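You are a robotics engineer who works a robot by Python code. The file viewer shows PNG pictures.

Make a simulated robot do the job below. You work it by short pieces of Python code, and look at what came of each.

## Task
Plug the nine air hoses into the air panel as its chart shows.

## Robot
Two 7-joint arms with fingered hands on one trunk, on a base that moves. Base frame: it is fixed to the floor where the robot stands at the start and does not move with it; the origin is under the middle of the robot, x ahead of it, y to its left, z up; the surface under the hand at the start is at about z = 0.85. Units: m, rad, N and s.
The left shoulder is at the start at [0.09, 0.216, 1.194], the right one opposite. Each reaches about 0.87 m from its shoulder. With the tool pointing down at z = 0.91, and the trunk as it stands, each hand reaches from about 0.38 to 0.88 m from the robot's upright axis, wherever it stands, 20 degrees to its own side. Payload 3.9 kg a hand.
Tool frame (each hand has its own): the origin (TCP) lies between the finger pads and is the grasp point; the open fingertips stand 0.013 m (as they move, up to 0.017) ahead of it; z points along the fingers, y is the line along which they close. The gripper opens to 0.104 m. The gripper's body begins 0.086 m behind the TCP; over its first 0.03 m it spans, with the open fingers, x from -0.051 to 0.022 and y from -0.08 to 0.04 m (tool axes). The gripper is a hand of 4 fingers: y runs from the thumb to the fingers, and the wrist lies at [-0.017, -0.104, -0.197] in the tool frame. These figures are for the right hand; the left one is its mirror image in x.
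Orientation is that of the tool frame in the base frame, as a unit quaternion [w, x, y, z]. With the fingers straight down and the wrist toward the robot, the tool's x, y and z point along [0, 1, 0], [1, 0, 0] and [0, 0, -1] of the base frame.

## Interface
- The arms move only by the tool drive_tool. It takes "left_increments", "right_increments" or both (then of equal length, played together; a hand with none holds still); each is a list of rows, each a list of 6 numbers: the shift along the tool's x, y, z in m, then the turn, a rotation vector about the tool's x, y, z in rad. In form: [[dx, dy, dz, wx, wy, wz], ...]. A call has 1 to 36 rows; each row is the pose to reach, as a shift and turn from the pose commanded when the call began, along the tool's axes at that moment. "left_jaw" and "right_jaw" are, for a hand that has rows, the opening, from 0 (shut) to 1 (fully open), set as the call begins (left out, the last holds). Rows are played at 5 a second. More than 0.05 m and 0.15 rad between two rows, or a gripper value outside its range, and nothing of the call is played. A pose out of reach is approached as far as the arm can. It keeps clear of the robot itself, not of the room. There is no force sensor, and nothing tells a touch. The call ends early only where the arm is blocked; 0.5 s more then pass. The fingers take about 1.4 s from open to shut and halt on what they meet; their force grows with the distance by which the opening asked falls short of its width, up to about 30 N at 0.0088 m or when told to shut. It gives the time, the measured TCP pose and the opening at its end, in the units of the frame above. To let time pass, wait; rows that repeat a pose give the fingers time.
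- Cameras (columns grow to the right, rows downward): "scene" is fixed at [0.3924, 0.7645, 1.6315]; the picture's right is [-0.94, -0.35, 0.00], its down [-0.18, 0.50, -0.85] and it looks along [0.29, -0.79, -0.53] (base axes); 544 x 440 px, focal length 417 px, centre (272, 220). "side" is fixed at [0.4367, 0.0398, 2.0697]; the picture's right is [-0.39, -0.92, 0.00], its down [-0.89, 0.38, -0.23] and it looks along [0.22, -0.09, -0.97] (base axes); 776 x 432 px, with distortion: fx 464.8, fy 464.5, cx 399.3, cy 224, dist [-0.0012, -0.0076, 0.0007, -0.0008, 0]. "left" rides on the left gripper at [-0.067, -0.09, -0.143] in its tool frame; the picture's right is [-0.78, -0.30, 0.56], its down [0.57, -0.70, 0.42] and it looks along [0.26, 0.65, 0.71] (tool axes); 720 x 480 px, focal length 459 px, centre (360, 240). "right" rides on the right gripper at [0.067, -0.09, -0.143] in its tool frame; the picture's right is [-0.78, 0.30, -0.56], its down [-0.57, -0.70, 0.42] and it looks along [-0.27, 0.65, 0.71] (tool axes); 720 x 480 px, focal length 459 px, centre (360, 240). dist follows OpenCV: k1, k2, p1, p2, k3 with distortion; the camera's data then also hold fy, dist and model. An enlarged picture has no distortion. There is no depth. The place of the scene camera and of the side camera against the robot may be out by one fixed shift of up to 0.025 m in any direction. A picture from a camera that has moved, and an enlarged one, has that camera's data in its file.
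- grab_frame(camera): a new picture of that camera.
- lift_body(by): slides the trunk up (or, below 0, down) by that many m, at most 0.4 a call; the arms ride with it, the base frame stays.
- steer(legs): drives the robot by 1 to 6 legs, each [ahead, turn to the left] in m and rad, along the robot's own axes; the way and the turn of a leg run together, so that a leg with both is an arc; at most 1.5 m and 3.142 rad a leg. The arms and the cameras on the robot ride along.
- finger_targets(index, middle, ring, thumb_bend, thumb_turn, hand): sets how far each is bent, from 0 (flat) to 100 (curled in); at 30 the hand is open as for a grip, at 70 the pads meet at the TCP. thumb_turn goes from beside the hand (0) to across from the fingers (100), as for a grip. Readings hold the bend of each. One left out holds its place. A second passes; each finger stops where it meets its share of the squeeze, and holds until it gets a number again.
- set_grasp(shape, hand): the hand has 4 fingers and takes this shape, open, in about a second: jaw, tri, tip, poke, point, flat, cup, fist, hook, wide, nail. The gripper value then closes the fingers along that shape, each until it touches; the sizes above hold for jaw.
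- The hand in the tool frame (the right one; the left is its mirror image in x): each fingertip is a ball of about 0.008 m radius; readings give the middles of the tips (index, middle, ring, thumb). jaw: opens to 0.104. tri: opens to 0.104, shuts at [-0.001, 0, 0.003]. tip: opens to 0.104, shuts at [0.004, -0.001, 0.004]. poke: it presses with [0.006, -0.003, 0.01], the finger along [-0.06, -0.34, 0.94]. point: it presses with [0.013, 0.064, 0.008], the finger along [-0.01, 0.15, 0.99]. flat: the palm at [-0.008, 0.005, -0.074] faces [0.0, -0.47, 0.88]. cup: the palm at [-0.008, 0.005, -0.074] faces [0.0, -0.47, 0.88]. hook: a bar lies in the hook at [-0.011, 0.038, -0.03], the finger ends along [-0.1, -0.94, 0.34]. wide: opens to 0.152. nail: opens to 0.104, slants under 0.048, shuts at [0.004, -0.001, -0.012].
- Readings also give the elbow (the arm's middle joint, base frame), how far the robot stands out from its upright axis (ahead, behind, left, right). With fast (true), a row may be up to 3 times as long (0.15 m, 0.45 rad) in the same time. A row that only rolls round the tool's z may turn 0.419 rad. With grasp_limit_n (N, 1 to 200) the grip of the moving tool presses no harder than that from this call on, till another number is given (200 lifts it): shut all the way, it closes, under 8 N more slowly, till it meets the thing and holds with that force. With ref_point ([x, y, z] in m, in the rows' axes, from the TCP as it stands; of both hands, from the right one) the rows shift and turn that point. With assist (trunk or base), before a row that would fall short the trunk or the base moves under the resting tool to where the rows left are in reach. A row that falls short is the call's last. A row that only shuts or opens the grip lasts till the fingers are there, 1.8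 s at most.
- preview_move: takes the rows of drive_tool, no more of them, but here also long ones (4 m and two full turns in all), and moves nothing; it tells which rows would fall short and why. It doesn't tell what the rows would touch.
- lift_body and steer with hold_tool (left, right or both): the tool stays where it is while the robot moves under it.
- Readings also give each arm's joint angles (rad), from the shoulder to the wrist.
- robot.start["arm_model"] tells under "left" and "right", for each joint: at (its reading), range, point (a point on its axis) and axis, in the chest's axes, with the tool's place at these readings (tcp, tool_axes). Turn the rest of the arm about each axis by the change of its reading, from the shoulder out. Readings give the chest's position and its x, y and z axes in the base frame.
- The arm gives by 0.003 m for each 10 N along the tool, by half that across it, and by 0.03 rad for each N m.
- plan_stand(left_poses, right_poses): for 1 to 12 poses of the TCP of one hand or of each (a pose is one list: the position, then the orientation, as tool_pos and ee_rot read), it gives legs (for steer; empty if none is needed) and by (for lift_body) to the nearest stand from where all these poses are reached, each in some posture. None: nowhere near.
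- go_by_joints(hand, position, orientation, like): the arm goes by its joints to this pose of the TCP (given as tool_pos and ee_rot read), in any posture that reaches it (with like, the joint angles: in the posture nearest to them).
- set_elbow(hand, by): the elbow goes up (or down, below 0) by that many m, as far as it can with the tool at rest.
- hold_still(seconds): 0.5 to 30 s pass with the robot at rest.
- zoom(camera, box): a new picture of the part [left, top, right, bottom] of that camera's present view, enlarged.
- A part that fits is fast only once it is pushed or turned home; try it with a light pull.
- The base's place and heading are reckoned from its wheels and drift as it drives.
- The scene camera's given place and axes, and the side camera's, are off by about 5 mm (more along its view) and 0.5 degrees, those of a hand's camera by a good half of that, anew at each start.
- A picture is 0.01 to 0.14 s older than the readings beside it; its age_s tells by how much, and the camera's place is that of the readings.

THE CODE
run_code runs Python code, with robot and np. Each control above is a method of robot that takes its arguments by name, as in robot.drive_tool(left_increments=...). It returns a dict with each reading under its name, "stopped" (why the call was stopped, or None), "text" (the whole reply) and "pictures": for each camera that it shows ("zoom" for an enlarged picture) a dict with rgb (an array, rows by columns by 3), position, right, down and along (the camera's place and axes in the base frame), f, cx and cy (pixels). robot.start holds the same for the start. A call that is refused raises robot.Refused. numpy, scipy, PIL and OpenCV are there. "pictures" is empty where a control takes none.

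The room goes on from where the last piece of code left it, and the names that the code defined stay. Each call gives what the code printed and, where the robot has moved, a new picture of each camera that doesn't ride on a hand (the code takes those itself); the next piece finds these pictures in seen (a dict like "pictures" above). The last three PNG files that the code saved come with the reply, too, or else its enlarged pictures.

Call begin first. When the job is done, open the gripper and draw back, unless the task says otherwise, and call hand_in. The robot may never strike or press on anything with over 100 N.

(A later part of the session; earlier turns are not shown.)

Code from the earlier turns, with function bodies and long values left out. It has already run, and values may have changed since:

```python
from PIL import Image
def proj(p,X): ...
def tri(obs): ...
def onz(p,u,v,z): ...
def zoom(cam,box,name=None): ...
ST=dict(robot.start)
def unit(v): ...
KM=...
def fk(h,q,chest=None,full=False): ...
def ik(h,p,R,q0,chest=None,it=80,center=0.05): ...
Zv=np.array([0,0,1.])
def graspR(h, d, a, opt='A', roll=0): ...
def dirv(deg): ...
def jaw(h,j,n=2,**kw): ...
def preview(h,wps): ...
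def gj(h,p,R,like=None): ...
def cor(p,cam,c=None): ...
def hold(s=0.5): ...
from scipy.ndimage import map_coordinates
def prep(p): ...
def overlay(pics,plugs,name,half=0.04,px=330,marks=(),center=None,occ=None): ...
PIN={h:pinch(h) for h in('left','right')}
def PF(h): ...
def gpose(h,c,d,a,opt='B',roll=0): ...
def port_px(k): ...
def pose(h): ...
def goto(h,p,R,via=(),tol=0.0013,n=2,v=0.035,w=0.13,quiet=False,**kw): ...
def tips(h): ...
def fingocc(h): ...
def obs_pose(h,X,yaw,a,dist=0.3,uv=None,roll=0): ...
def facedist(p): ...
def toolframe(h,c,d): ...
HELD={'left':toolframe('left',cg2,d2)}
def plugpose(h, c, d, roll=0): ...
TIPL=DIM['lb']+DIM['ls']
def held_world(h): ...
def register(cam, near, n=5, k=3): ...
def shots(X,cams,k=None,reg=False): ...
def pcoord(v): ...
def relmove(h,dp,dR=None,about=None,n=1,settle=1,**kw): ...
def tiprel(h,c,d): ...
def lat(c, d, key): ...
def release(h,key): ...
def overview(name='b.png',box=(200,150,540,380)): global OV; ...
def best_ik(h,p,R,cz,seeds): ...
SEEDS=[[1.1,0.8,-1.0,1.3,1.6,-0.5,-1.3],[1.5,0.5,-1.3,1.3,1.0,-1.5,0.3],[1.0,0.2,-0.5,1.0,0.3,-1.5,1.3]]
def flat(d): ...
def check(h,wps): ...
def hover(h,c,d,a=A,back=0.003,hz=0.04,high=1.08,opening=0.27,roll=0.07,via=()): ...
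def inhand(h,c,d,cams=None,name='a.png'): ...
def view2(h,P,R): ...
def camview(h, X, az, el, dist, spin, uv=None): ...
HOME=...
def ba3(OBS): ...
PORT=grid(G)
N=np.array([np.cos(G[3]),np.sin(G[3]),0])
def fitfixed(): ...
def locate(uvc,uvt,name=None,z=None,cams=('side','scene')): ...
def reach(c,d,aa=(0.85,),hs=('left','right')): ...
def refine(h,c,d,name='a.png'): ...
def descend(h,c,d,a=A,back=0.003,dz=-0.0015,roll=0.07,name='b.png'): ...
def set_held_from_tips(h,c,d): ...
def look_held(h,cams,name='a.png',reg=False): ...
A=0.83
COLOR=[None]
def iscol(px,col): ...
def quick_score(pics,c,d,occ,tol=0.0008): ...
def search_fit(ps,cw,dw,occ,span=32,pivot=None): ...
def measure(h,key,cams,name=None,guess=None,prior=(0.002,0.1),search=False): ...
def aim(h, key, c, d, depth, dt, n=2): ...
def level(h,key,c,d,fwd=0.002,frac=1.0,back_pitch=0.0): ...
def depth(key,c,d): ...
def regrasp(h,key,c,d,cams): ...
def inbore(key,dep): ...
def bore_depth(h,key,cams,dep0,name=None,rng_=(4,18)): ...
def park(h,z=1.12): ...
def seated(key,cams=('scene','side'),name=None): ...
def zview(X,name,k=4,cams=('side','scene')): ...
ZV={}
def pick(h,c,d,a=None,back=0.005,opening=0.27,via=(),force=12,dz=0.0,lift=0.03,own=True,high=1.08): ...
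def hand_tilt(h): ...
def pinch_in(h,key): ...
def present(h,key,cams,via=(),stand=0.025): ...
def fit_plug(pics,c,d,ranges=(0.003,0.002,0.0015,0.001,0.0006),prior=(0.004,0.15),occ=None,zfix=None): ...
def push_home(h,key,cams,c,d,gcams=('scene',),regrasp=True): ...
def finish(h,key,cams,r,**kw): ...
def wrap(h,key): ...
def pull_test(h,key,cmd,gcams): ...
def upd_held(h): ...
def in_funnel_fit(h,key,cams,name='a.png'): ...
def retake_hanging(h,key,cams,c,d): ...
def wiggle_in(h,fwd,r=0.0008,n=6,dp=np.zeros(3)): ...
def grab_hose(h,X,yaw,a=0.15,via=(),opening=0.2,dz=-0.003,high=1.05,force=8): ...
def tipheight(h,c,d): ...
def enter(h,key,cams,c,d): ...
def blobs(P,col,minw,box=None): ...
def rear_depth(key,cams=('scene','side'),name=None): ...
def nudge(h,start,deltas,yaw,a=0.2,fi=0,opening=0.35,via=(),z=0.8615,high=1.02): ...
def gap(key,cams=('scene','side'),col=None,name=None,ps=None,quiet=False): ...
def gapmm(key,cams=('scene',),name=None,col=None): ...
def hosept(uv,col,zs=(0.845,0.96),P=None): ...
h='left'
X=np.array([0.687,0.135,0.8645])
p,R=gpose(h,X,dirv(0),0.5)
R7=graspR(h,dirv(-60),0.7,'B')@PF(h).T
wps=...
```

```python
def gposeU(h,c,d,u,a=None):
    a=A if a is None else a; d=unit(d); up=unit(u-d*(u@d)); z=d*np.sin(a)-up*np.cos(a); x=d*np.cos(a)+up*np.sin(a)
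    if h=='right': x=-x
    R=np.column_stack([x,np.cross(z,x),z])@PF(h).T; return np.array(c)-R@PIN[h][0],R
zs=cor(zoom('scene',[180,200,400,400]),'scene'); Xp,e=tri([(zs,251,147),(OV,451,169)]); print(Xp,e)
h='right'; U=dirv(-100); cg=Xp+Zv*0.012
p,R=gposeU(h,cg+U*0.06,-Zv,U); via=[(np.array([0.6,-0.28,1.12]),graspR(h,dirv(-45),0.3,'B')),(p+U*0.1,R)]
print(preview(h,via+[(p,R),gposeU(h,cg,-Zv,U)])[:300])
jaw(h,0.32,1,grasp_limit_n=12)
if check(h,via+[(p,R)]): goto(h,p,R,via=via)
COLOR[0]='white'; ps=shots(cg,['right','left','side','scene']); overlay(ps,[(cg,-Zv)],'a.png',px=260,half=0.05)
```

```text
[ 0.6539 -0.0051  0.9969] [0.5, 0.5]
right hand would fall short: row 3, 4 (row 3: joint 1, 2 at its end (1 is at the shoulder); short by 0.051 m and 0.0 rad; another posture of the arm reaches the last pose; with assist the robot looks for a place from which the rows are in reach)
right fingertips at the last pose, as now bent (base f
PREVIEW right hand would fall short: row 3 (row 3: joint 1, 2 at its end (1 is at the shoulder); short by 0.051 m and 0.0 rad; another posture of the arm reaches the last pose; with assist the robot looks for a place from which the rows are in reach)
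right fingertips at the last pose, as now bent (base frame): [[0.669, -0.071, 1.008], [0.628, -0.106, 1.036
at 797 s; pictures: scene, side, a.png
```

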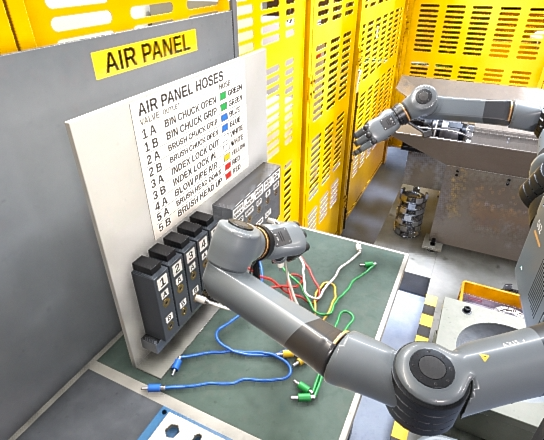

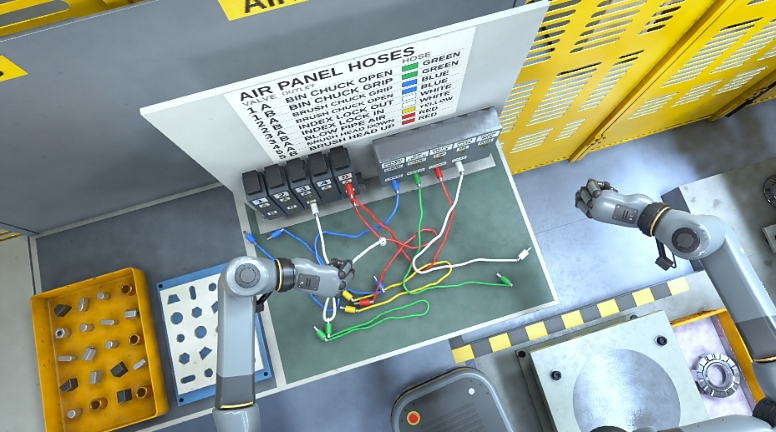

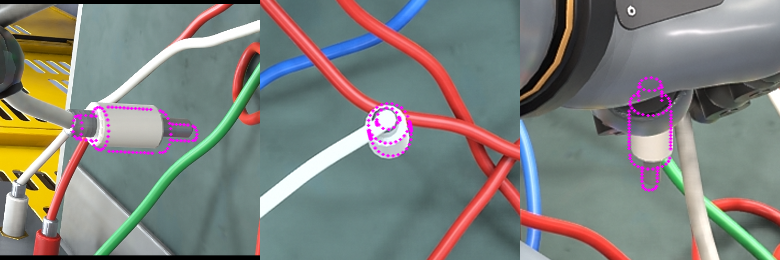

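```python
print(ST['right_joint angles'])
def unwind(h):
    q=ST[h+'_joint angles']
    if q[0]<0.3 or q[0]>2.2 or abs(q[2]+1.1)>1.2: gj(h,*HOME[h],[1.25,2.1,-1.15,2.05,2.0,-0.6,-1.2] if h=='right' else [0.9,2.05,-1.3,1.6,-0.1,0.5,0.8])
unwind('right')
c,d,q=fit_plug(ps,cg-Zv*0.001,-Zv); print(c,d,q); cg=c
p,R=gposeU(h,cg+U*0.06,-Zv,U); via=[(np.array([0.6,-0.28,1.12]),graspR(h,dirv(-45),0.3,'B')),(p+U*0.1+Zv*0.03,R)]
if check(h,via+[(p,R),gposeU(h,cg,-Zv,U)]): goto(h,p,R,via=via)
ps=shots(cg,['right','left','side','scene']); c,d,q=fit_plug(ps,cg,-Zv); print(c,d,q); overlay(ps,[(c,d)],'a.png',px=260,half=0.05)
```

```text
[1.833, 2.131, -1.888, 1.777, -0.77, 0.688, 1.381]
[ 0.6523 -0.0038  1.0137] [ 0.0123  0.0103 -0.9999] [(54, 0.7), (42, 0.1), (21, 0.1)]
PREVIEW right hand would fall short: row 3, 4 (row 3: joint 1, 2 at its end (1 is at the shoulder); short by 0.04 m and 0.0 rad; another posture of the arm reaches the last pose; with assist the robot looks for a place from which the rows are in reach)
right fingertips at the last pose, as now bent (base frame): [[0.678, -0.01, 1.013], [0.637, -0.045, 1.04
[ 0.6523 -0.0038  1.0137] [ 0.0075  0.007  -0.9999] [(44, 0.6), (38, 0.1), (21, 0.1)]
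at 797 s; pictures: scene, side, a.png
```

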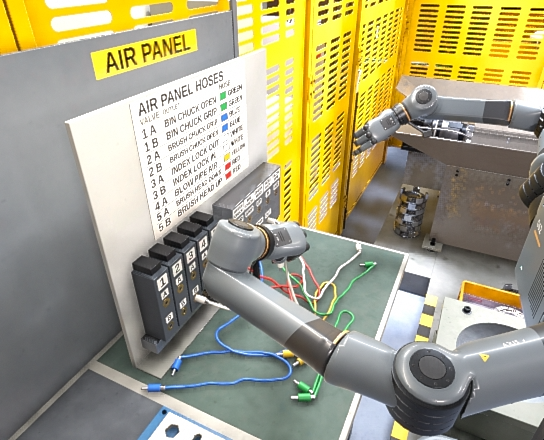

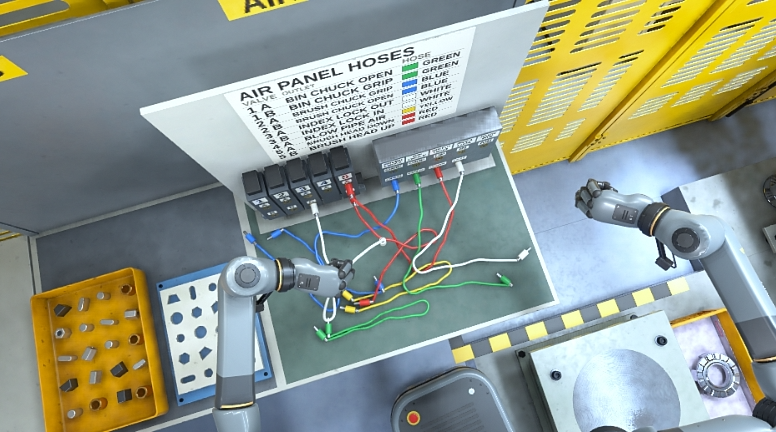

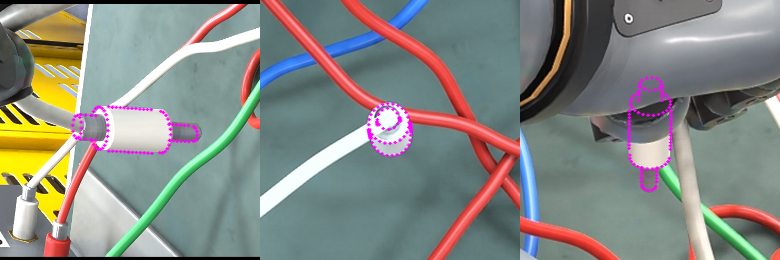

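```python
import inspect
print(pose('left'), pose('right'))
print(HELD)
overview()
```

```text
(array([0.6105, 0.0905, 1.11  ]), array([[ 0.606 , -0.7478,  0.2714],
       [-0.5142, -0.6285, -0.5836],
       [ 0.607 ,  0.2141, -0.7653]])) (array([ 0.5507, -0.4512,  1.1492]), array([[-0.6348,  0.4184,  0.6496],
       [ 0.2937,  0.9083, -0.298 ],
       [-0.7147,  0.0016, -0.6994]]))
{'left': (array([-0.0006,  0.0012,  0.0048]), array([0.7921, 0.2088, 0.5736])), 'right': (array([0.0003, 0.0005, 0.0109]), array([-0.641 ,  0.2414,  0.7286]))}
at 797 s; pictures: b.png
```

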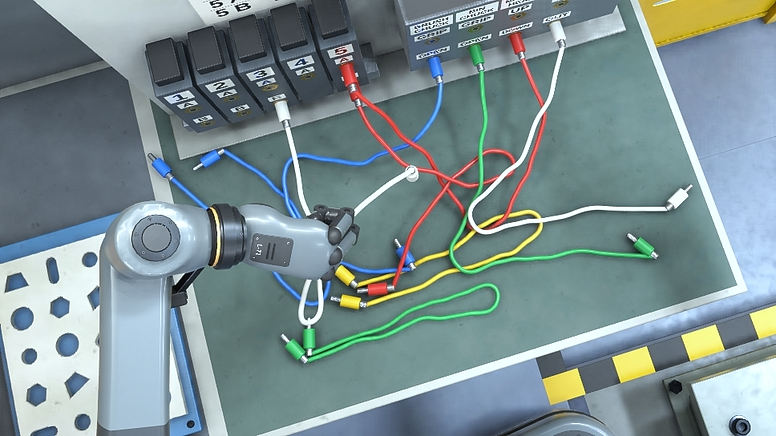

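```python
print(cg if 'cg' in globals() else None, U if 'U' in globals() else None)
Image.fromarray(OV['rgb']).save('b.png') if isinstance(OV,dict) else None
```

```text
[ 0.6523 -0.0038  1.0137] [-0.1736 -0.9848  0.    ]
at 797 s; pictures: b.png
```

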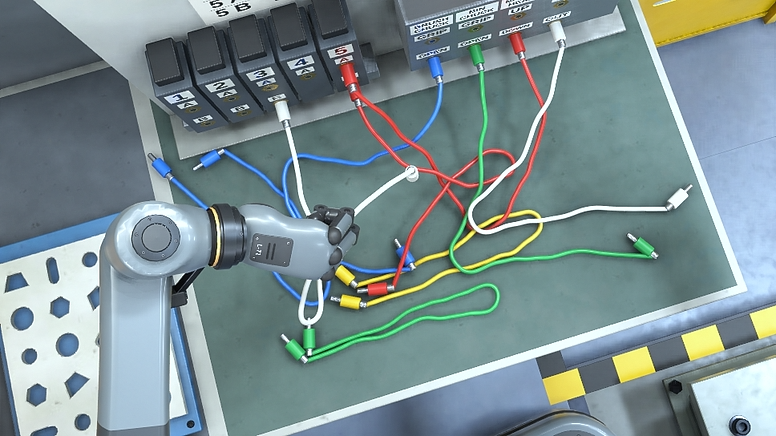

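```python
print(PIN, SEEDS, TIPL)
for ua in (-80,-100,-120,-140):
    U=dirv(ua)
    p,R=gposeU('right',cg+Zv*0.007,-Zv,U)
    print(ua,p,best_ik('right',p,R,ST['chest position'][2],SEEDS),best_ik('right',p+U*0.06+Zv*0.03,R,ST['chest position'][2],SEEDS))
print(ST['chest position'])
Image.fromarray(OV['rgb']).save('b.png')
```

```text
{'left': (array([-0.004, -0.001,  0.003]), array([-0.2704,  0.9614,  0.0501])), 'right': (array([ 0.004, -0.001,  0.003]), array([0.2704, 0.9614, 0.0501]))} [[1.1, 0.8, -1.0, 1.3, 1.6, -0.5, -1.3], [1.5, 0.5, -1.3, 1.3, 1.0, -1.5, 0.3], [1.0, 0.2, -0.5, 1.0, 0.3, -1.5, 1.3]] 0.0275
-80 [ 0.653  -0.0088  1.0201] (np.float64(0.74), array([ 0.8,  0.6, -0.6,  1.8,  0.9, -1.2,  1.3])) (np.float64(0.74), array([ 0.8,  0.7, -0.5,  1.8,  1.1, -1.2,  1.2]))
-100 [ 0.6512 -0.0087  1.0201] (np.float64(0.65), array([ 0.7,  0.5, -0.6,  1.9,  0.5, -1.3,  1.7])) (np.float64(0.53), array([ 0.7,  0.6, -0.5,  2. ,  0.6, -1.4,  1.6]))
-120 [ 0.6496 -0.008   1.0201] (np.float64(0.46), array([ 0.7,  0.4, -0.7,  1.9,  0.2, -1.6,  2. ])) (np.float64(0.4), array([ 0.7,  0.6, -0.6,  2.1,  0.3, -1.6,  2. ]))
-140 [ 0.6483 -0.0068  1.0201] (np.float64(0.3), array([ 0.6, -0.1, -0.5,  1.6, -0.4, -1.7,  2. ])) (np.float64(0.19), array([ 0.5, -0.1, -0.5,  1.9, -0.5, -1.8,  1.8]))
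[-0.0, -0.0006, 1.1818]
at 797 s; pictures: b.png
```

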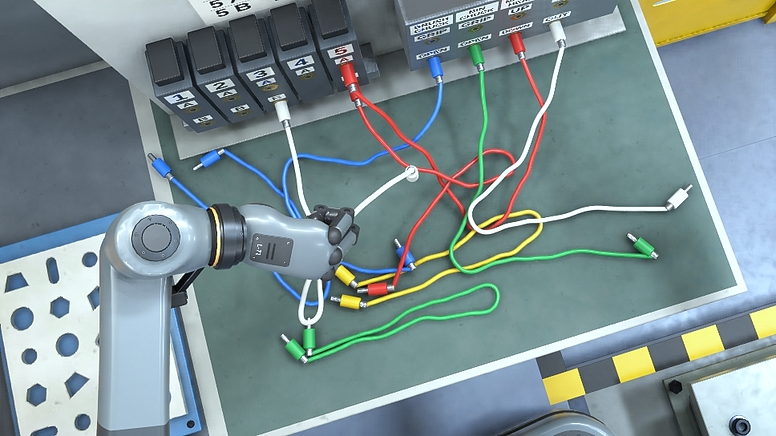

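```python
U=dirv(-95)
pG,RG=gposeU('right',cg+Zv*0.007,-Zv,U)
pS=np.array([0.56,-0.28,1.15])
ch=ST['chest position']; q0=np.array(ST['right_joint angles'])
for like in ([0.8,0.7,-0.5,1.8,1.1,-1.2,1.2],[1.4,0.9,-1.2,1.6,1.3,-1.3,0.8]):
    q1,e,mg=ik('right',pS,RG,like,ch)
    print(np.round(q1,2),e,mg)
    for s in np.linspace(0,1,9):
        pp,RR=fk('right',q0+(q1-q0)*s,ch); print('  ',np.round(pp,3),np.round(RR[:,2],2))
print(KM['right']['rg'])
Image.fromarray(OV['rgb']).save('b.png')
```

```text
[ 0.24  1.51  0.13  2.12  1.58 -1.09  1.29] 5.345744898227996e-16 0.3922063075049187
   [ 0.55  -0.452  1.151] [ 0.65 -0.3  -0.7 ]
   [ 0.594 -0.396  1.226] [ 0.77 -0.18 -0.62]
   [ 0.624 -0.351  1.283] [ 0.83 -0.07 -0.56]
   [ 0.646 -0.324  1.315] [ 0.84  0.03 -0.55]
   [ 0.66  -0.314  1.318] [ 0.8   0.12 -0.59]
   [ 0.665 -0.312  1.291] [ 0.71  0.23 -0.67]
   [ 0.652 -0.308  1.244] [ 0.56  0.36 -0.75]
   [ 0.618 -0.297  1.191] [ 0.35  0.52 -0.78]
   [ 0.56 -0.28  1.15] [ 0.11  0.67 -0.74]
[ 0.82  1.95 -0.64  2.15  1.9  -0.72  1.21] 2.3689086866803216e-16 0.36222159174097035
   [ 0.55  -0.452  1.151] [ 0.65 -0.3  -0.7 ]
   [ 0.577 -0.413  1.218] [ 0.74 -0.15 -0.65]
   [ 0.597 -0.394  1.275] [ 0.79 -0.04 -0.61]
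   [ 0.612 -0.388  1.31 ] [ 0.8   0.05 -0.59]
   [ 0.625 -0.389  1.317] [ 0.77  0.13 -0.62]
   [ 0.632 -0.385  1.296] [ 0.69  0.24 -0.68]
   [ 0.627 -0.367  1.253] [ 0.56  0.37 -0.74]
   [ 0.605 -0.332  1.199] [ 0.36  0.52 -0.78]
   [ 0.56 -0.28  1.15] [ 0.11  0.67 -0.74]
[[-1.1519  2.9671]
 [-0.4014  2.5656]
 [-2.5656  2.5656]
 [ 0.0349  2.5133]
 [-2.8623  2.8623]
 [-2.0071  2.0071]
 [-3.002   3.002 ]]
at 797 s; pictures: b.png
```

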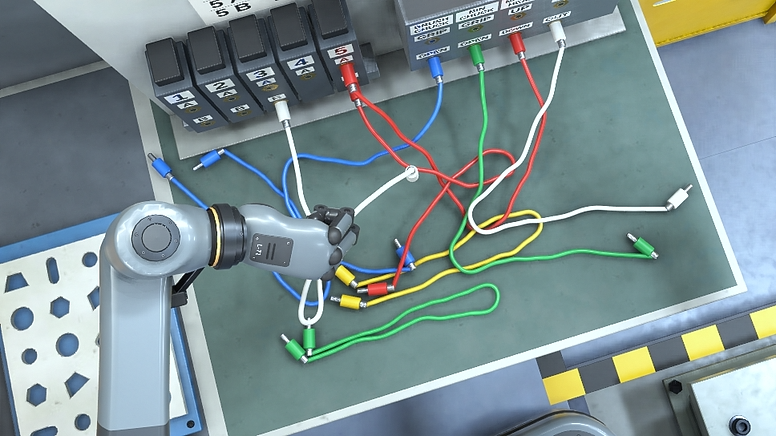

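```python
gj('right',pS,RG,[0.82,1.8,-0.64,2.1,1.85,-0.75,1.2])
print(check('right',[(pG+U*0.05+Zv*0.03,RG),(pG,RG)]))
overview()
```

```text
right gj None [0.5608, -0.2812, 1.1501] [1.077, 1.948, -0.901, 2.169, 1.878, -0.712, 1.218]
True
at 801 s; pictures: scene, side, b.png
```

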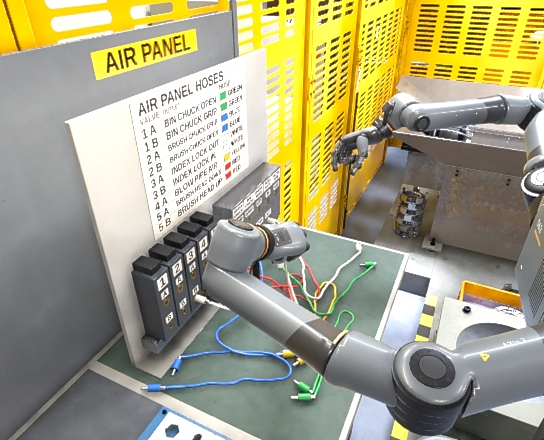

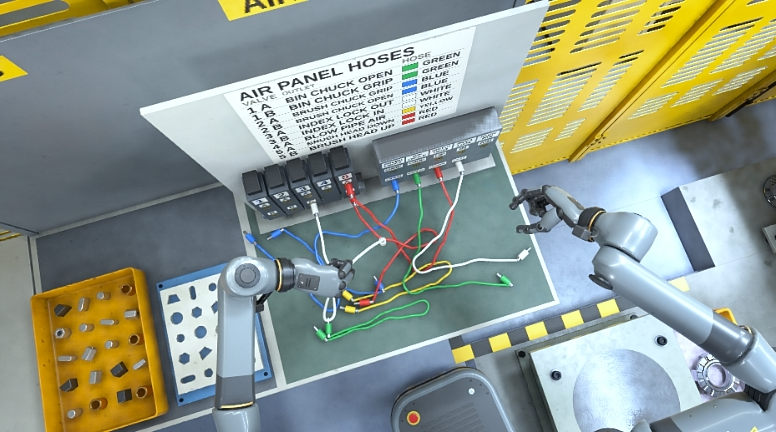

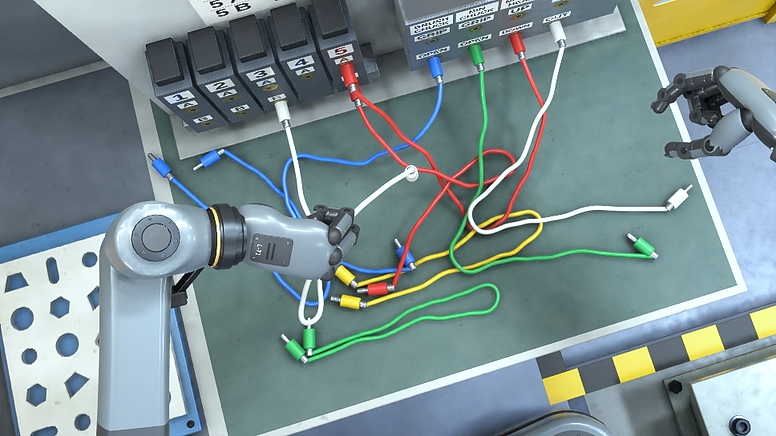

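```python
COLOR[0]='white'
goto('right',pG+U*0.05+Zv*0.015,RG,v=0.03)
hold(1.0)
ps=shots(cg,['right','left','scene','side'])
c,d,q=fit_plug(ps,cg,-Zv,occ=fingocc('right'))
print(c,d,q); tp=tips('right')
overlay(ps,[(c,d)],'a.png',px=260,marks=[tp[0],tp[3]])
print(tp)
```

```text
right at [ 0.6463 -0.0583  1.0352] err 1.0mm 0.003rad q [1.103, 1.115, -1.1, 1.983, 0.911, -0.885, 1.913]
[ 0.6523 -0.0038  1.0138] [ 0.0102  0.0049 -0.9999] [(51, 1.1), (51, 0.4), (21, 0.1), (37, 0.2)]
[[ 0.6721 -0.0568  1.034 ]
 [ 0.6352 -0.0953  1.0619]
 [ 0.624  -0.1127  1.0567]
 [ 0.6228 -0.0482  1.0364]]
at 806 s; pictures: scene, side, a.png
```

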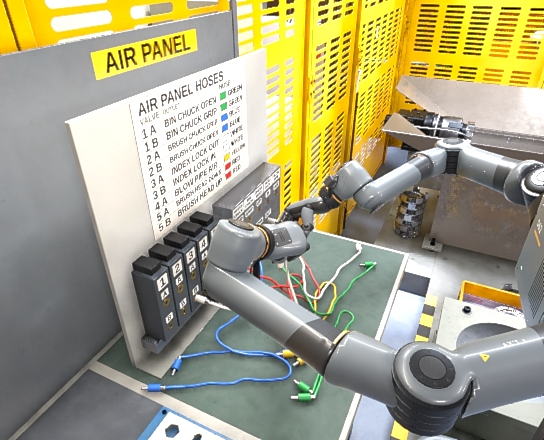

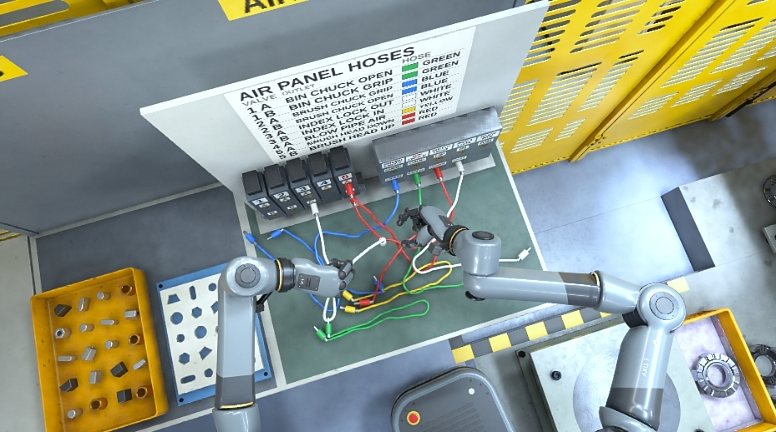

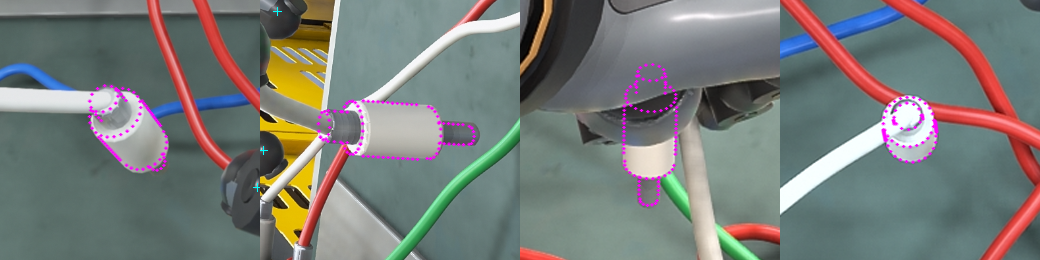

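```python
cg=c.copy(); dg=d.copy()
def relU(h,c,d,u):
    u=unit(u-d*(u@d)); lf=np.cross(u,d); tp=tips(h); M=np.array([d,lf,u])
    print('index',np.round(M@(tp[0]-c)*1000,1),'thumb',np.round(M@(tp[3]-c)*1000,1),'w',ST[h+'_gripper_width'])
pG,RG=gposeU('right',cg+Zv*0.007-U*0.001,-Zv,U)
goto('right',pG+U*0.016,RG,v=0.012,quiet=True)
goto('right',pG,RG,v=0.006)
relU('right',cg,dg,U)
jaw('right',0.22,3,grasp_limit_n=12); relU('right',cg,dg,U)
ps=shots(cg,['right','left','side'])
c,d,q=fit_plug(ps,cg,dg,occ=fingocc('right'))
print(c,d,q); tp=tips('right'); relU('right',c,d,U)
overlay(ps,[(c,d)],'a.png',px=300,marks=[tp[0],tp[3]])
```

```text
right at [ 0.6517 -0.0076  1.0204] err 0.3mm 0.006rad q [1.136, 0.96, -1.15, 1.909, 0.805, -0.935, 2.004]
index [-5.1 25.4  0.2] thumb [ -8.1 -24.4  -4.5] w 0.0343
index [-6.1 19.2 -0.8] thumb [ -7.7 -18.7  -3.9] w 0.0211
[ 0.6522 -0.0034  1.0143] [ 0.016   0.0099 -0.9998] [(28, 0.6), (50, 0.8), (25, 0.2)]
index [-5.6 19.3 -0.4] thumb [ -7.3 -18.6  -3.6] w 0.0211
at 812 s; pictures: scene, side, a.png
```

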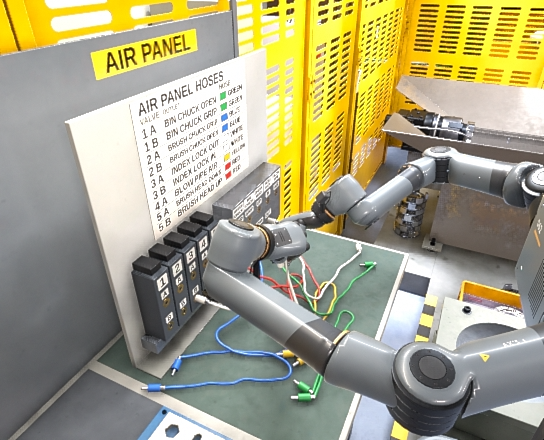

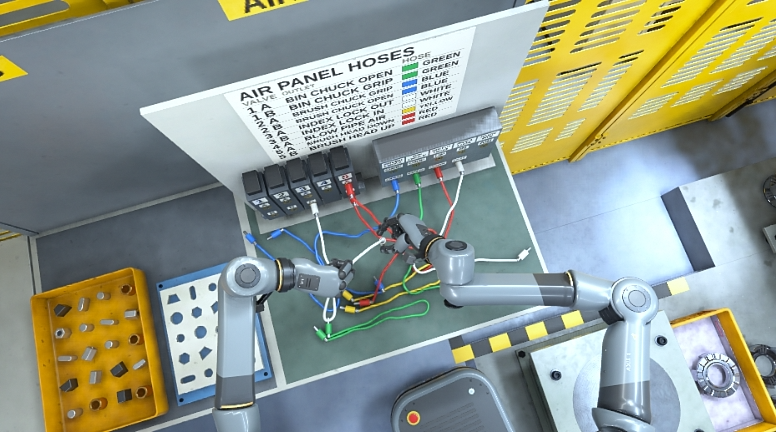

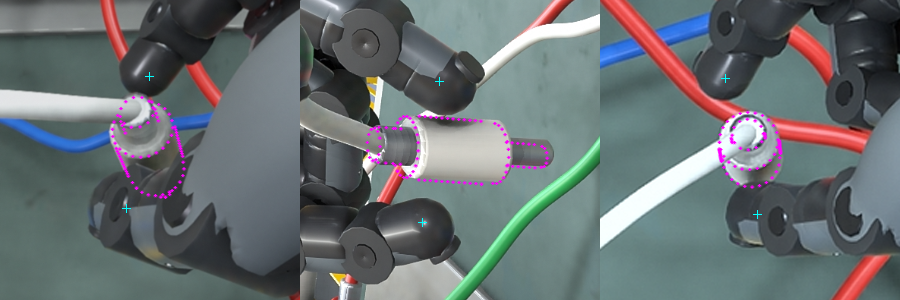

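```python
cg=c.copy(); dg=d.copy()
jaw('right',0.0,4,grasp_limit_n=12); relU('right',cg,dg,U)
ps=shots(cg,['right','left','side'])
c,d,q=fit_plug(ps,cg,dg,occ=fingocc('right'))
print(c,d,q); tp=tips('right'); relU('right',c,d,U)
overlay(ps,[(c,d)],'a.png',px=300,marks=[tp[0],tp[3]])
HELD['right']=toolframe('right',c,d); print(HELD['right'])
```

```text
index [-6.5 13.6 -0.9] thumb [ -4.3 -12.    0.4] w 0.009
[ 0.6555 -0.0051  1.0142] [ 0.1283 -0.0778 -0.9887] [(19, 0.5), (34, 1.1), (42, 0.2)]
index [-5.5 10.9 -1.8] thumb [ -6.3 -14.7  -0.6] w 0.009
(array([-0.0013,  0.0038,  0.0065]), array([-0.6596,  0.2902,  0.6933]))
at 814 s; pictures: scene, side, a.png
```

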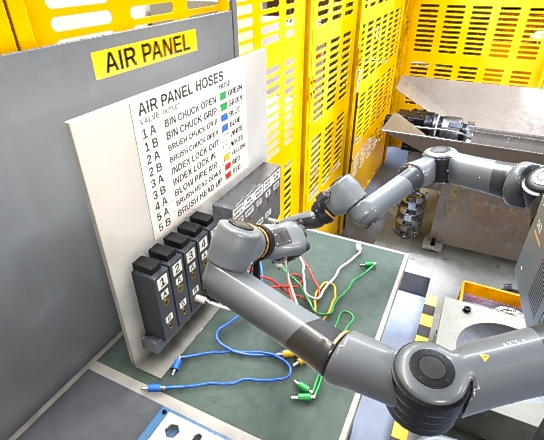

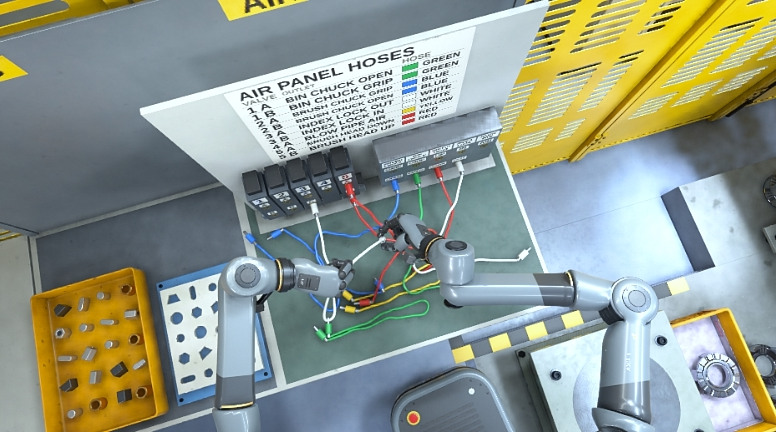

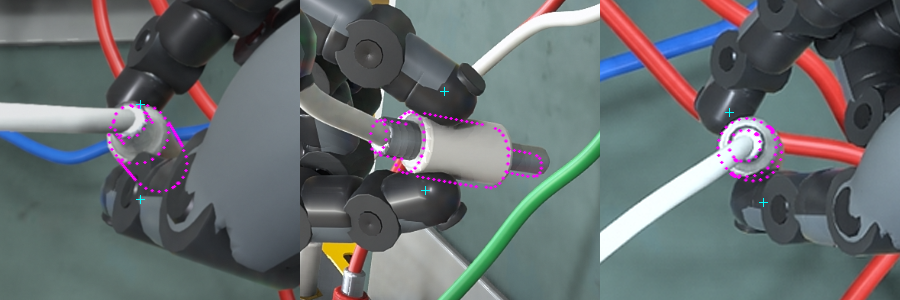

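```python
relmove('left',np.array([0.0,0.0,-0.10]),n=8)
jaw('left',0.3,4)
p,R=pose('left')
relmove('left',-R[:,2]*0.04+Zv*0.02,n=4)
overview('a.png')
print(check('left',[(np.array([0.58,0.2,1.13]),R),HOME['left']]))
```

```text
True
at 819 s; pictures: scene, side, a.png
```

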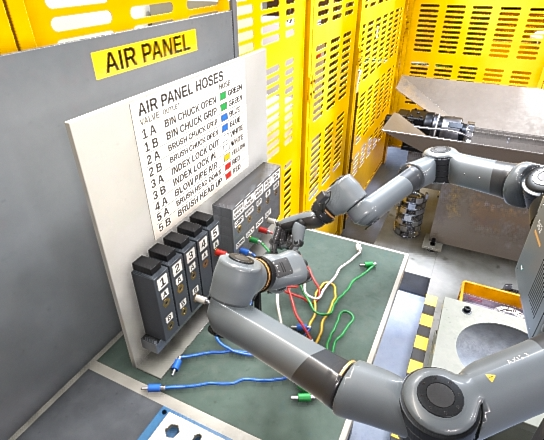

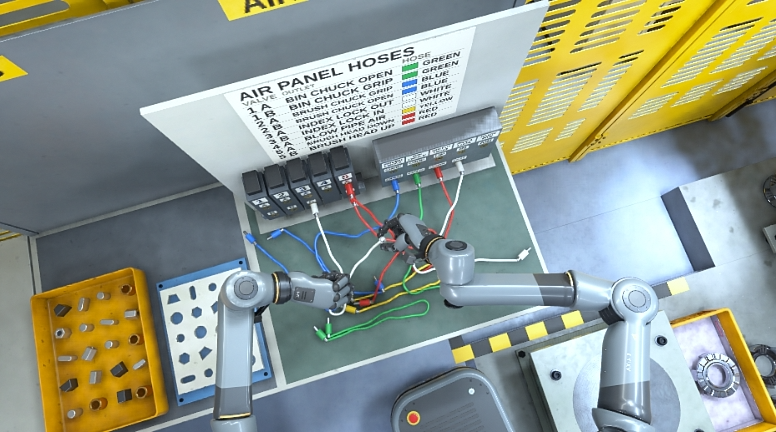

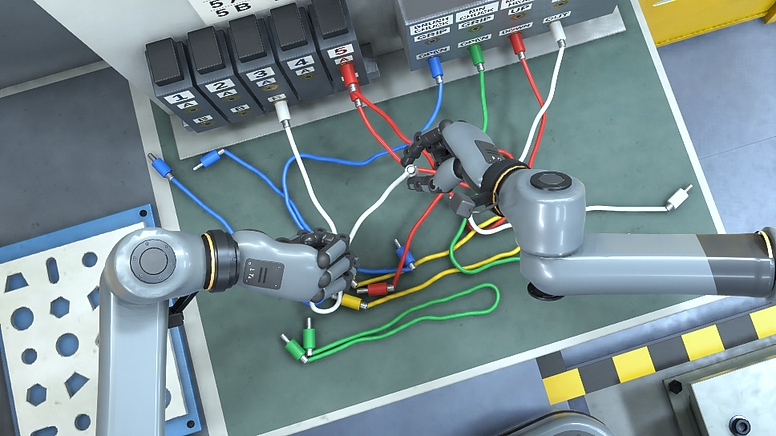

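```python
p,R=pose('left')
goto('left',*HOME['left'],via=[(p+np.array([0,0.03,0.05]),R),(np.array([0.58,0.25,1.13]),R)],n=0,quiet=True)
overview('a.png')
cw,dw=held_world('right'); ps=shots(cw,['right','scene','side'])
c,d,q=fit_plug(ps,cw,dw,occ=fingocc('right')); print(c,d,q); relU('right',c,d,U); tp=tips('right')
overlay(ps,[(c,d)],'b.png',px=300,marks=[tp[0],tp[3]])
print(PORT['IN'],PORT['3B'],np.linalg.norm(PORT['IN']-PORT['3B']),PORT['OUT'],PORT['AIR'],PORT['UP'])
```

```text
left at [0.5582 0.5777 1.0791] err 3.1mm 0.006rad q [0.559, 2.107, -1.089, 1.639, 0.103, 0.466, 0.688]
[ 0.656  -0.0042  1.0132] [ 0.1135 -0.0654 -0.9914] [(17, 0.5), (22, 0.1), (35, 0.2)]
index [-6.2 11.4 -1.9] thumb [ -9.3 -15.8  -1.5] w 0.0089
[ 0.7815 -0.2677  1.0205] [0.8248 0.1189 0.9505] 0.3952628997577255 [ 0.7815 -0.2677  0.9505] [ 0.7751 -0.3253  1.0205] [ 0.788  -0.21    1.0205]
at 823 s; pictures: scene, side, a.png, b.png
```

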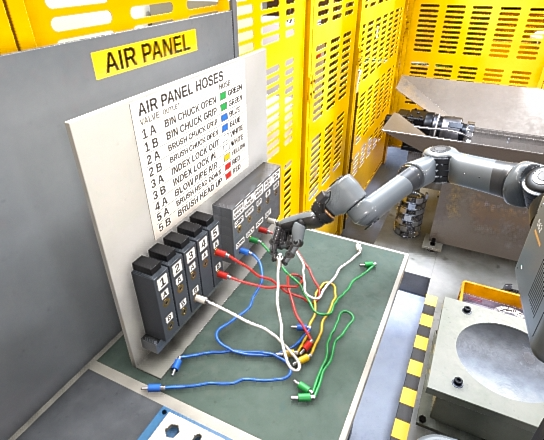

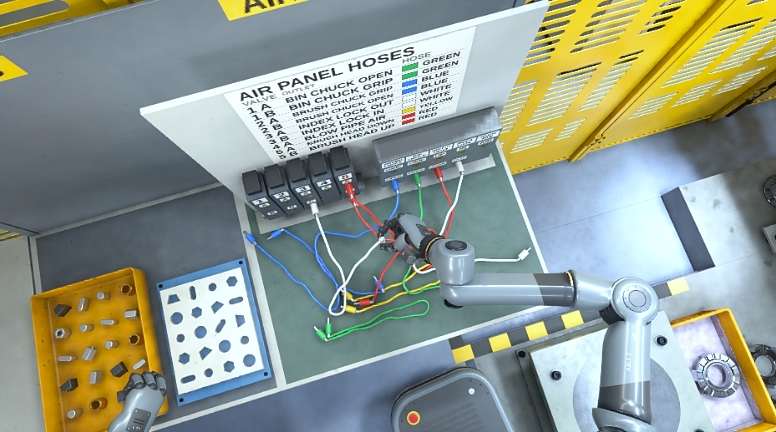

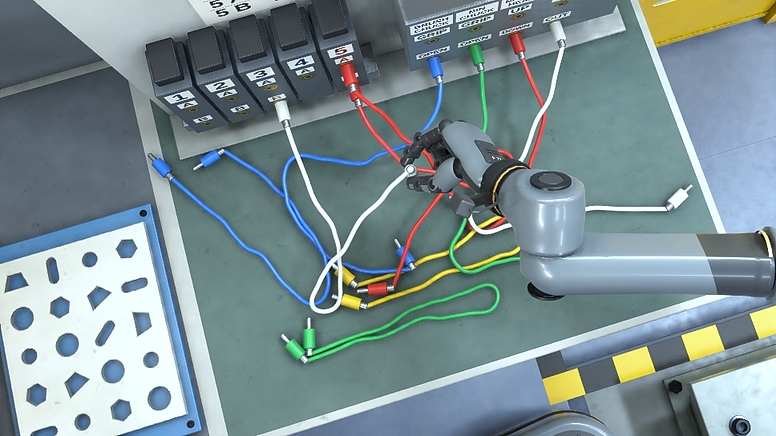

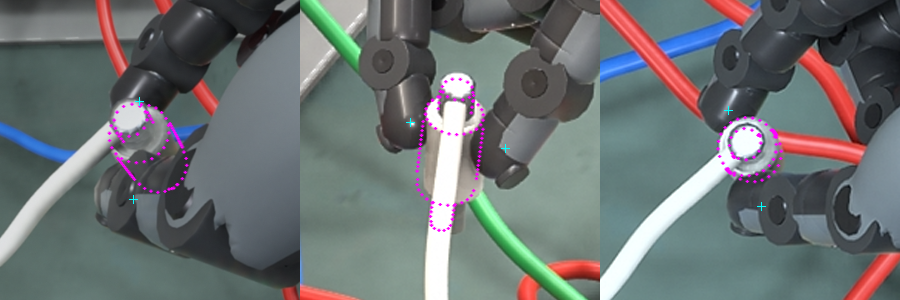

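```python
h='right'; key='IN'; CAMS=[h,'scene','side']
wps=[plugpose(h,np.array([0.65,-0.03,1.16]),dirv(-15))]
p,R=pose(h)
if check(h,[(p+Zv*0.05,R)]+wps):
    goto(h,*wps[-1],via=[(p+Zv*0.05,R)],v=0.015,w=0.09,n=0)
    hold(1.5)
    overview('a.png'); look_held(h,CAMS,'b.png')
```

```text
right at [ 0.6441 -0.0328  1.1625] err 2.1mm 0.003rad q [1.607, 1.117, -1.393, 2.068, 0.696, -0.922, 0.539]
held: shift [-1.2 -0.6  0.6] turn 5.1 [(29, 1.4), (29, 0.3), (13, 0.2)] 0.0107
index [-5.2 11.9 -3.7] thumb [ -4.4 -15.6  -1.4] middle [-38.8  -9.1  51.1]
at 830 s; pictures: scene, side, a.png, b.png
```

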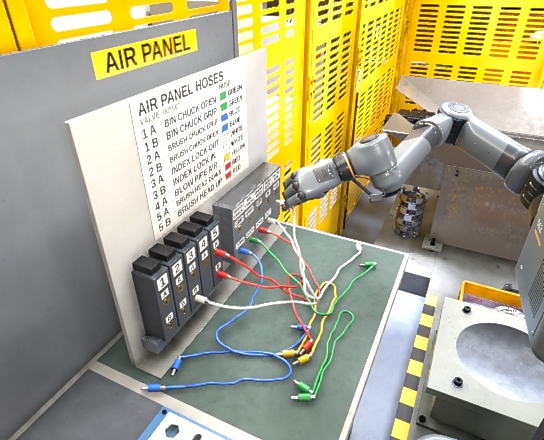

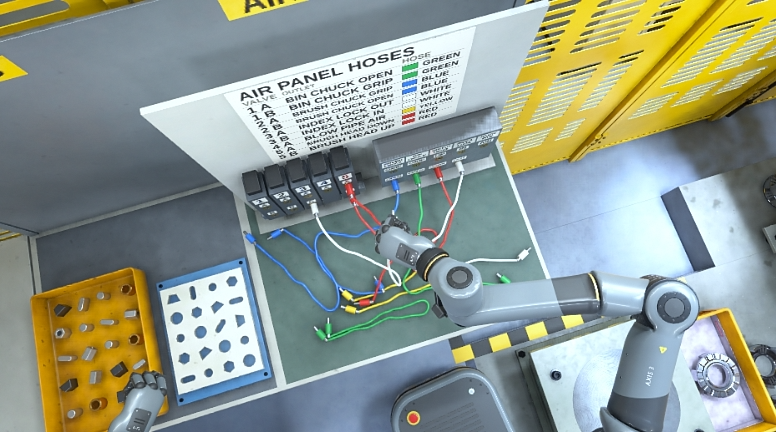

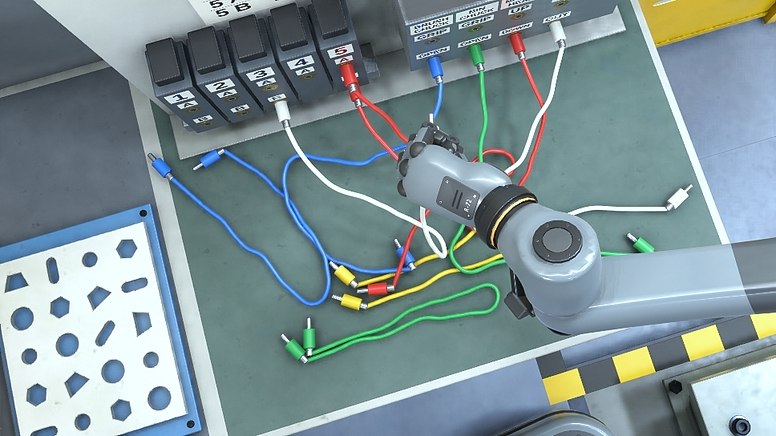

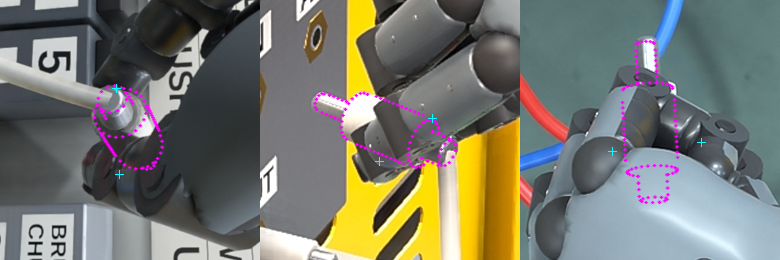

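```python
upd_held(h)
wp=plugpose(h,np.array([0.69,-0.18,1.09]),N)
if check(h,[wp]):
    goto(h,*wp,v=0.015,w=0.09,n=0); hold(1.0)
    overview('a.png'); 
    z=zoom('scene',(180,170,380,370)); Image.fromarray(z['rgb']).save('c.png')
```

```text
held: shift [-0.8 -1.5  0.4] turn 3.1 [(30, 1.3), (24, 0.3), (15, 0.3)] 0.0107
index [-5.4 12.9 -3.5] thumb [ -5.7 -14.7  -1.2] middle [-39.4  -6.9  51.6]
right at [ 0.6855 -0.1811  1.0946] err 2.6mm 0.005rad q [1.475, 1.449, -1.531, 1.986, 0.948, -0.312, 0.04]
at 834 s; pictures: scene, side, b.png, a.png, c.png
```

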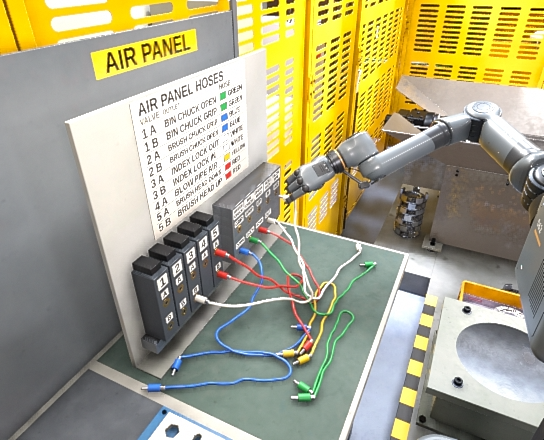

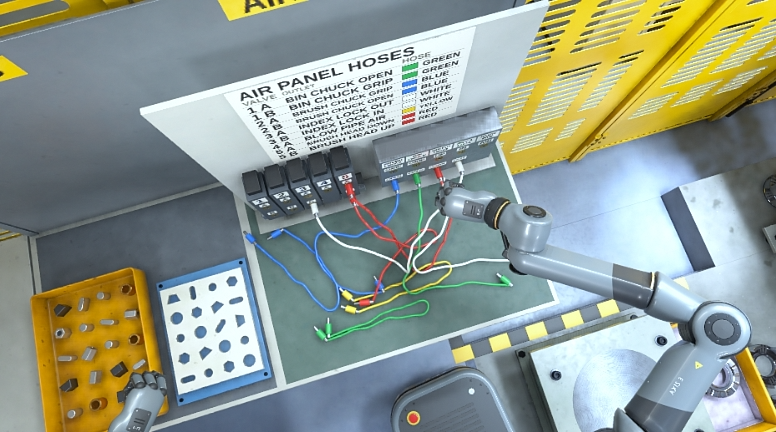

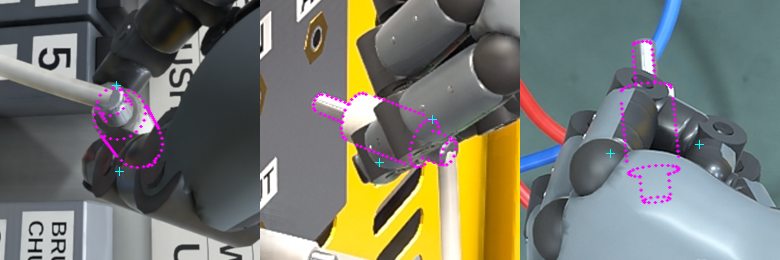

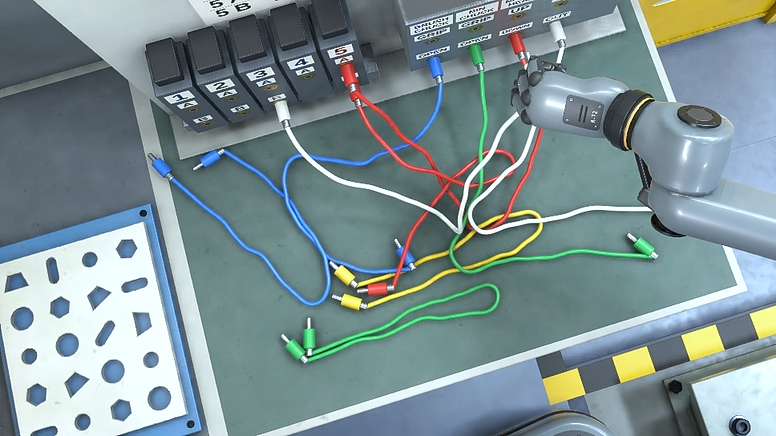

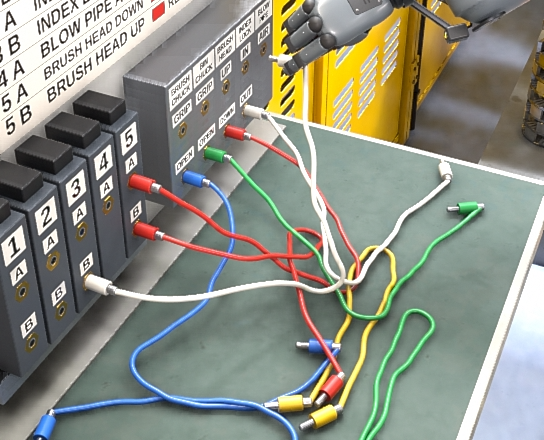

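```python
r=present(h,key,CAMS)
if r is not None:
    r=enter(h,key,CAMS,*r)
print(r)
```

```text
IN tip [-24.6   0.1  -1.9] ang [-0.6 -1.1] dev [ 0.2  1.2 -1. ] [(26, 0.3), (29, 0.1), (20, 0.3)] w 0.0106 S
index [-5.7 11.6 -2.5] thumb [ -6.7 -15.5  -0. ] middle [-40.6  -8.7  51.7]
IN tip [-9.6 -1.  -0.1] ang [-2.5 -0.7] dev [ 0.5 -0.1 -0.4] [(29, 0.2), (22, 0.1), (20, 0.1)] w 0.0106 
IN tip [-2.1 -0.6 -1.5] ang [-2.5 -0.8] dev [-1.2 -1.  -0.3] [(25, 0.0), (20, 0.0), (20, 0.1)] w 0.0092 
IN tip [-0.8  0.3 -0.1] ang [-2.8 -1.1] dev [0.4 0.1 0.3] [(27, 0.1), (20, 0.1), (19, 0.1)] w 0.0092 
IN tip [3.8 0.9 0.4] ang [-1.2 -1.8] dev [-0.4 -0.1 -0.4] [(24, 0.0), (22, 0.1), (19, 0.1)] w 0.0094 
  gap 8.6 tips -1.0 -0.0009
IN tip [6.4 0.7 0.1] ang [-0.2 -1.4] dev [ 0.2 -0.4  0.7] [(29, 0.1), (22, 0.1), (16, 0.1)] w 0.0088 
  gap 7.2 tips -1.3 -0.0005
(array([ 0.7606, -0.2645,  1.0213]), array([ 0.993 , -0.1153, -0.0246]))
at 844 s; pictures: scene, side, a.png
```

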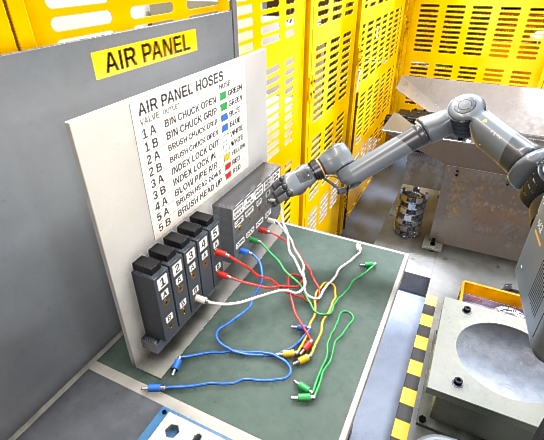

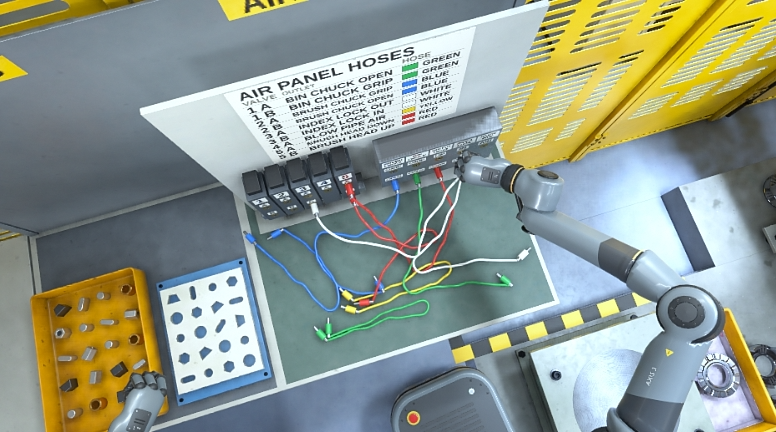

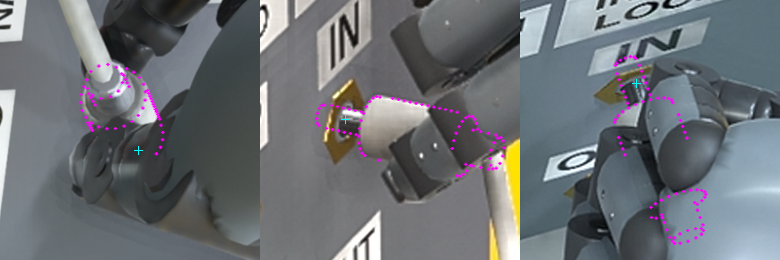

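```python
print(hand_tilt(h)); tiprel(h,*r)
if hand_tilt(h)>0.76:
    finish(h,key,CAMS,r,regrasp=False)
```

```text
0.7672706411918624
index [-5.8 12.9 -1.8] thumb [ -5.4 -14.   -0.7] middle [-40.6  -6.7  50.8]
cmd 17 pinch 11.4 gap 3.6 ch -0.0024 | cmd 19 pinch 13.7 gap 0.1 ch -0.0020 | cmd 21 pinch 14.8 gap 0.1 ch -0.0032
under pull: gap 0.2 pinch -19.1 0.0003 0.01
home True
IN final gap [0.4, 0.4]
at 857 s; pictures: scene, side, b.png, a.png, c.png
```

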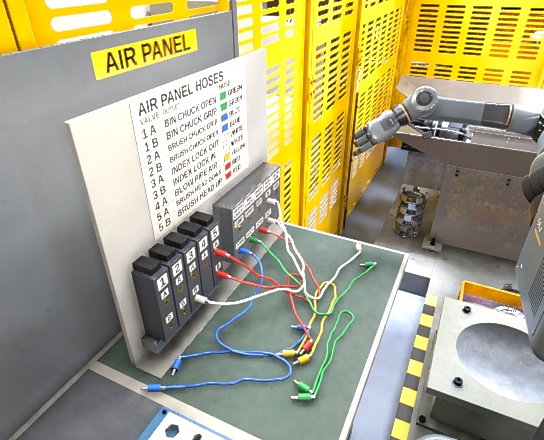

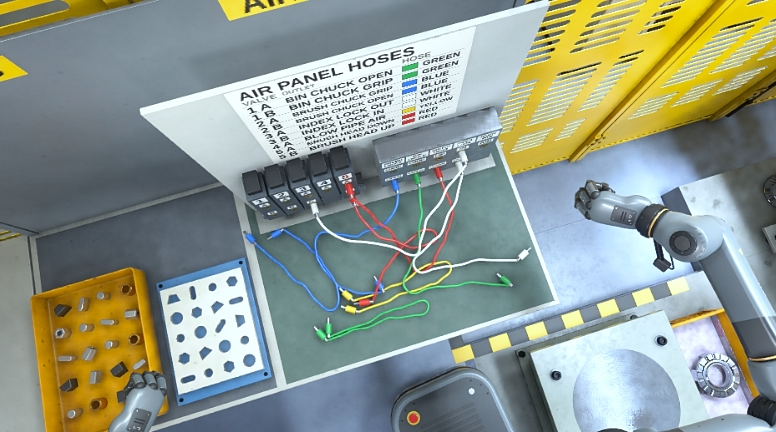

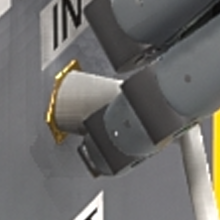

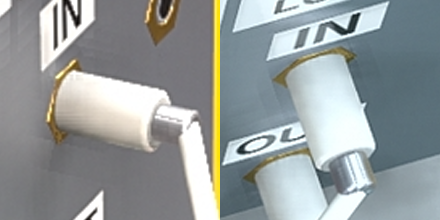

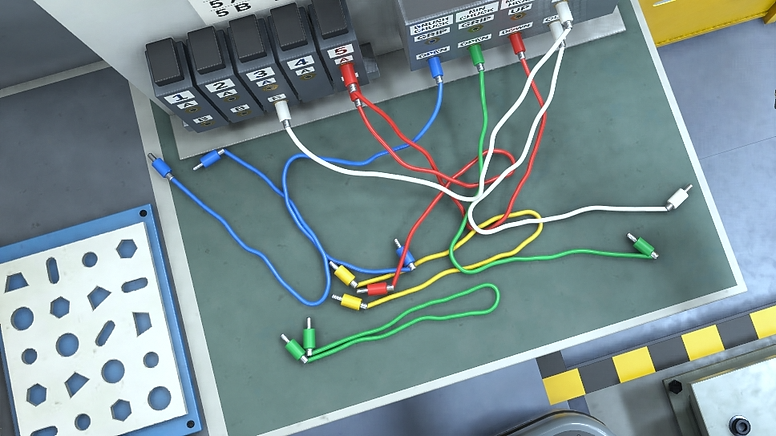

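```python
COLOR[0]='red'
c,d=locate((377,289),(357,292),'b.png')
zview(c,'a.png',6)
reach(c,d,(A,))
```

```text
plug [0.5526 0.0967 0.858 ] yaw 74 pitch 2 [(43, 0.1), (54, 0.1)]
   left 0.83 (np.float64(0.46), array([ 0.3,  0.1, -0.8,  1.7, -0.9, -1.5,  0.4]))
   right 0.83 (np.float64(0.54), array([ 0.8,  0.3, -0.6,  1.2,  1.8, -1.5, -2.2]))
at 857 s; pictures: b.png, a.png
```

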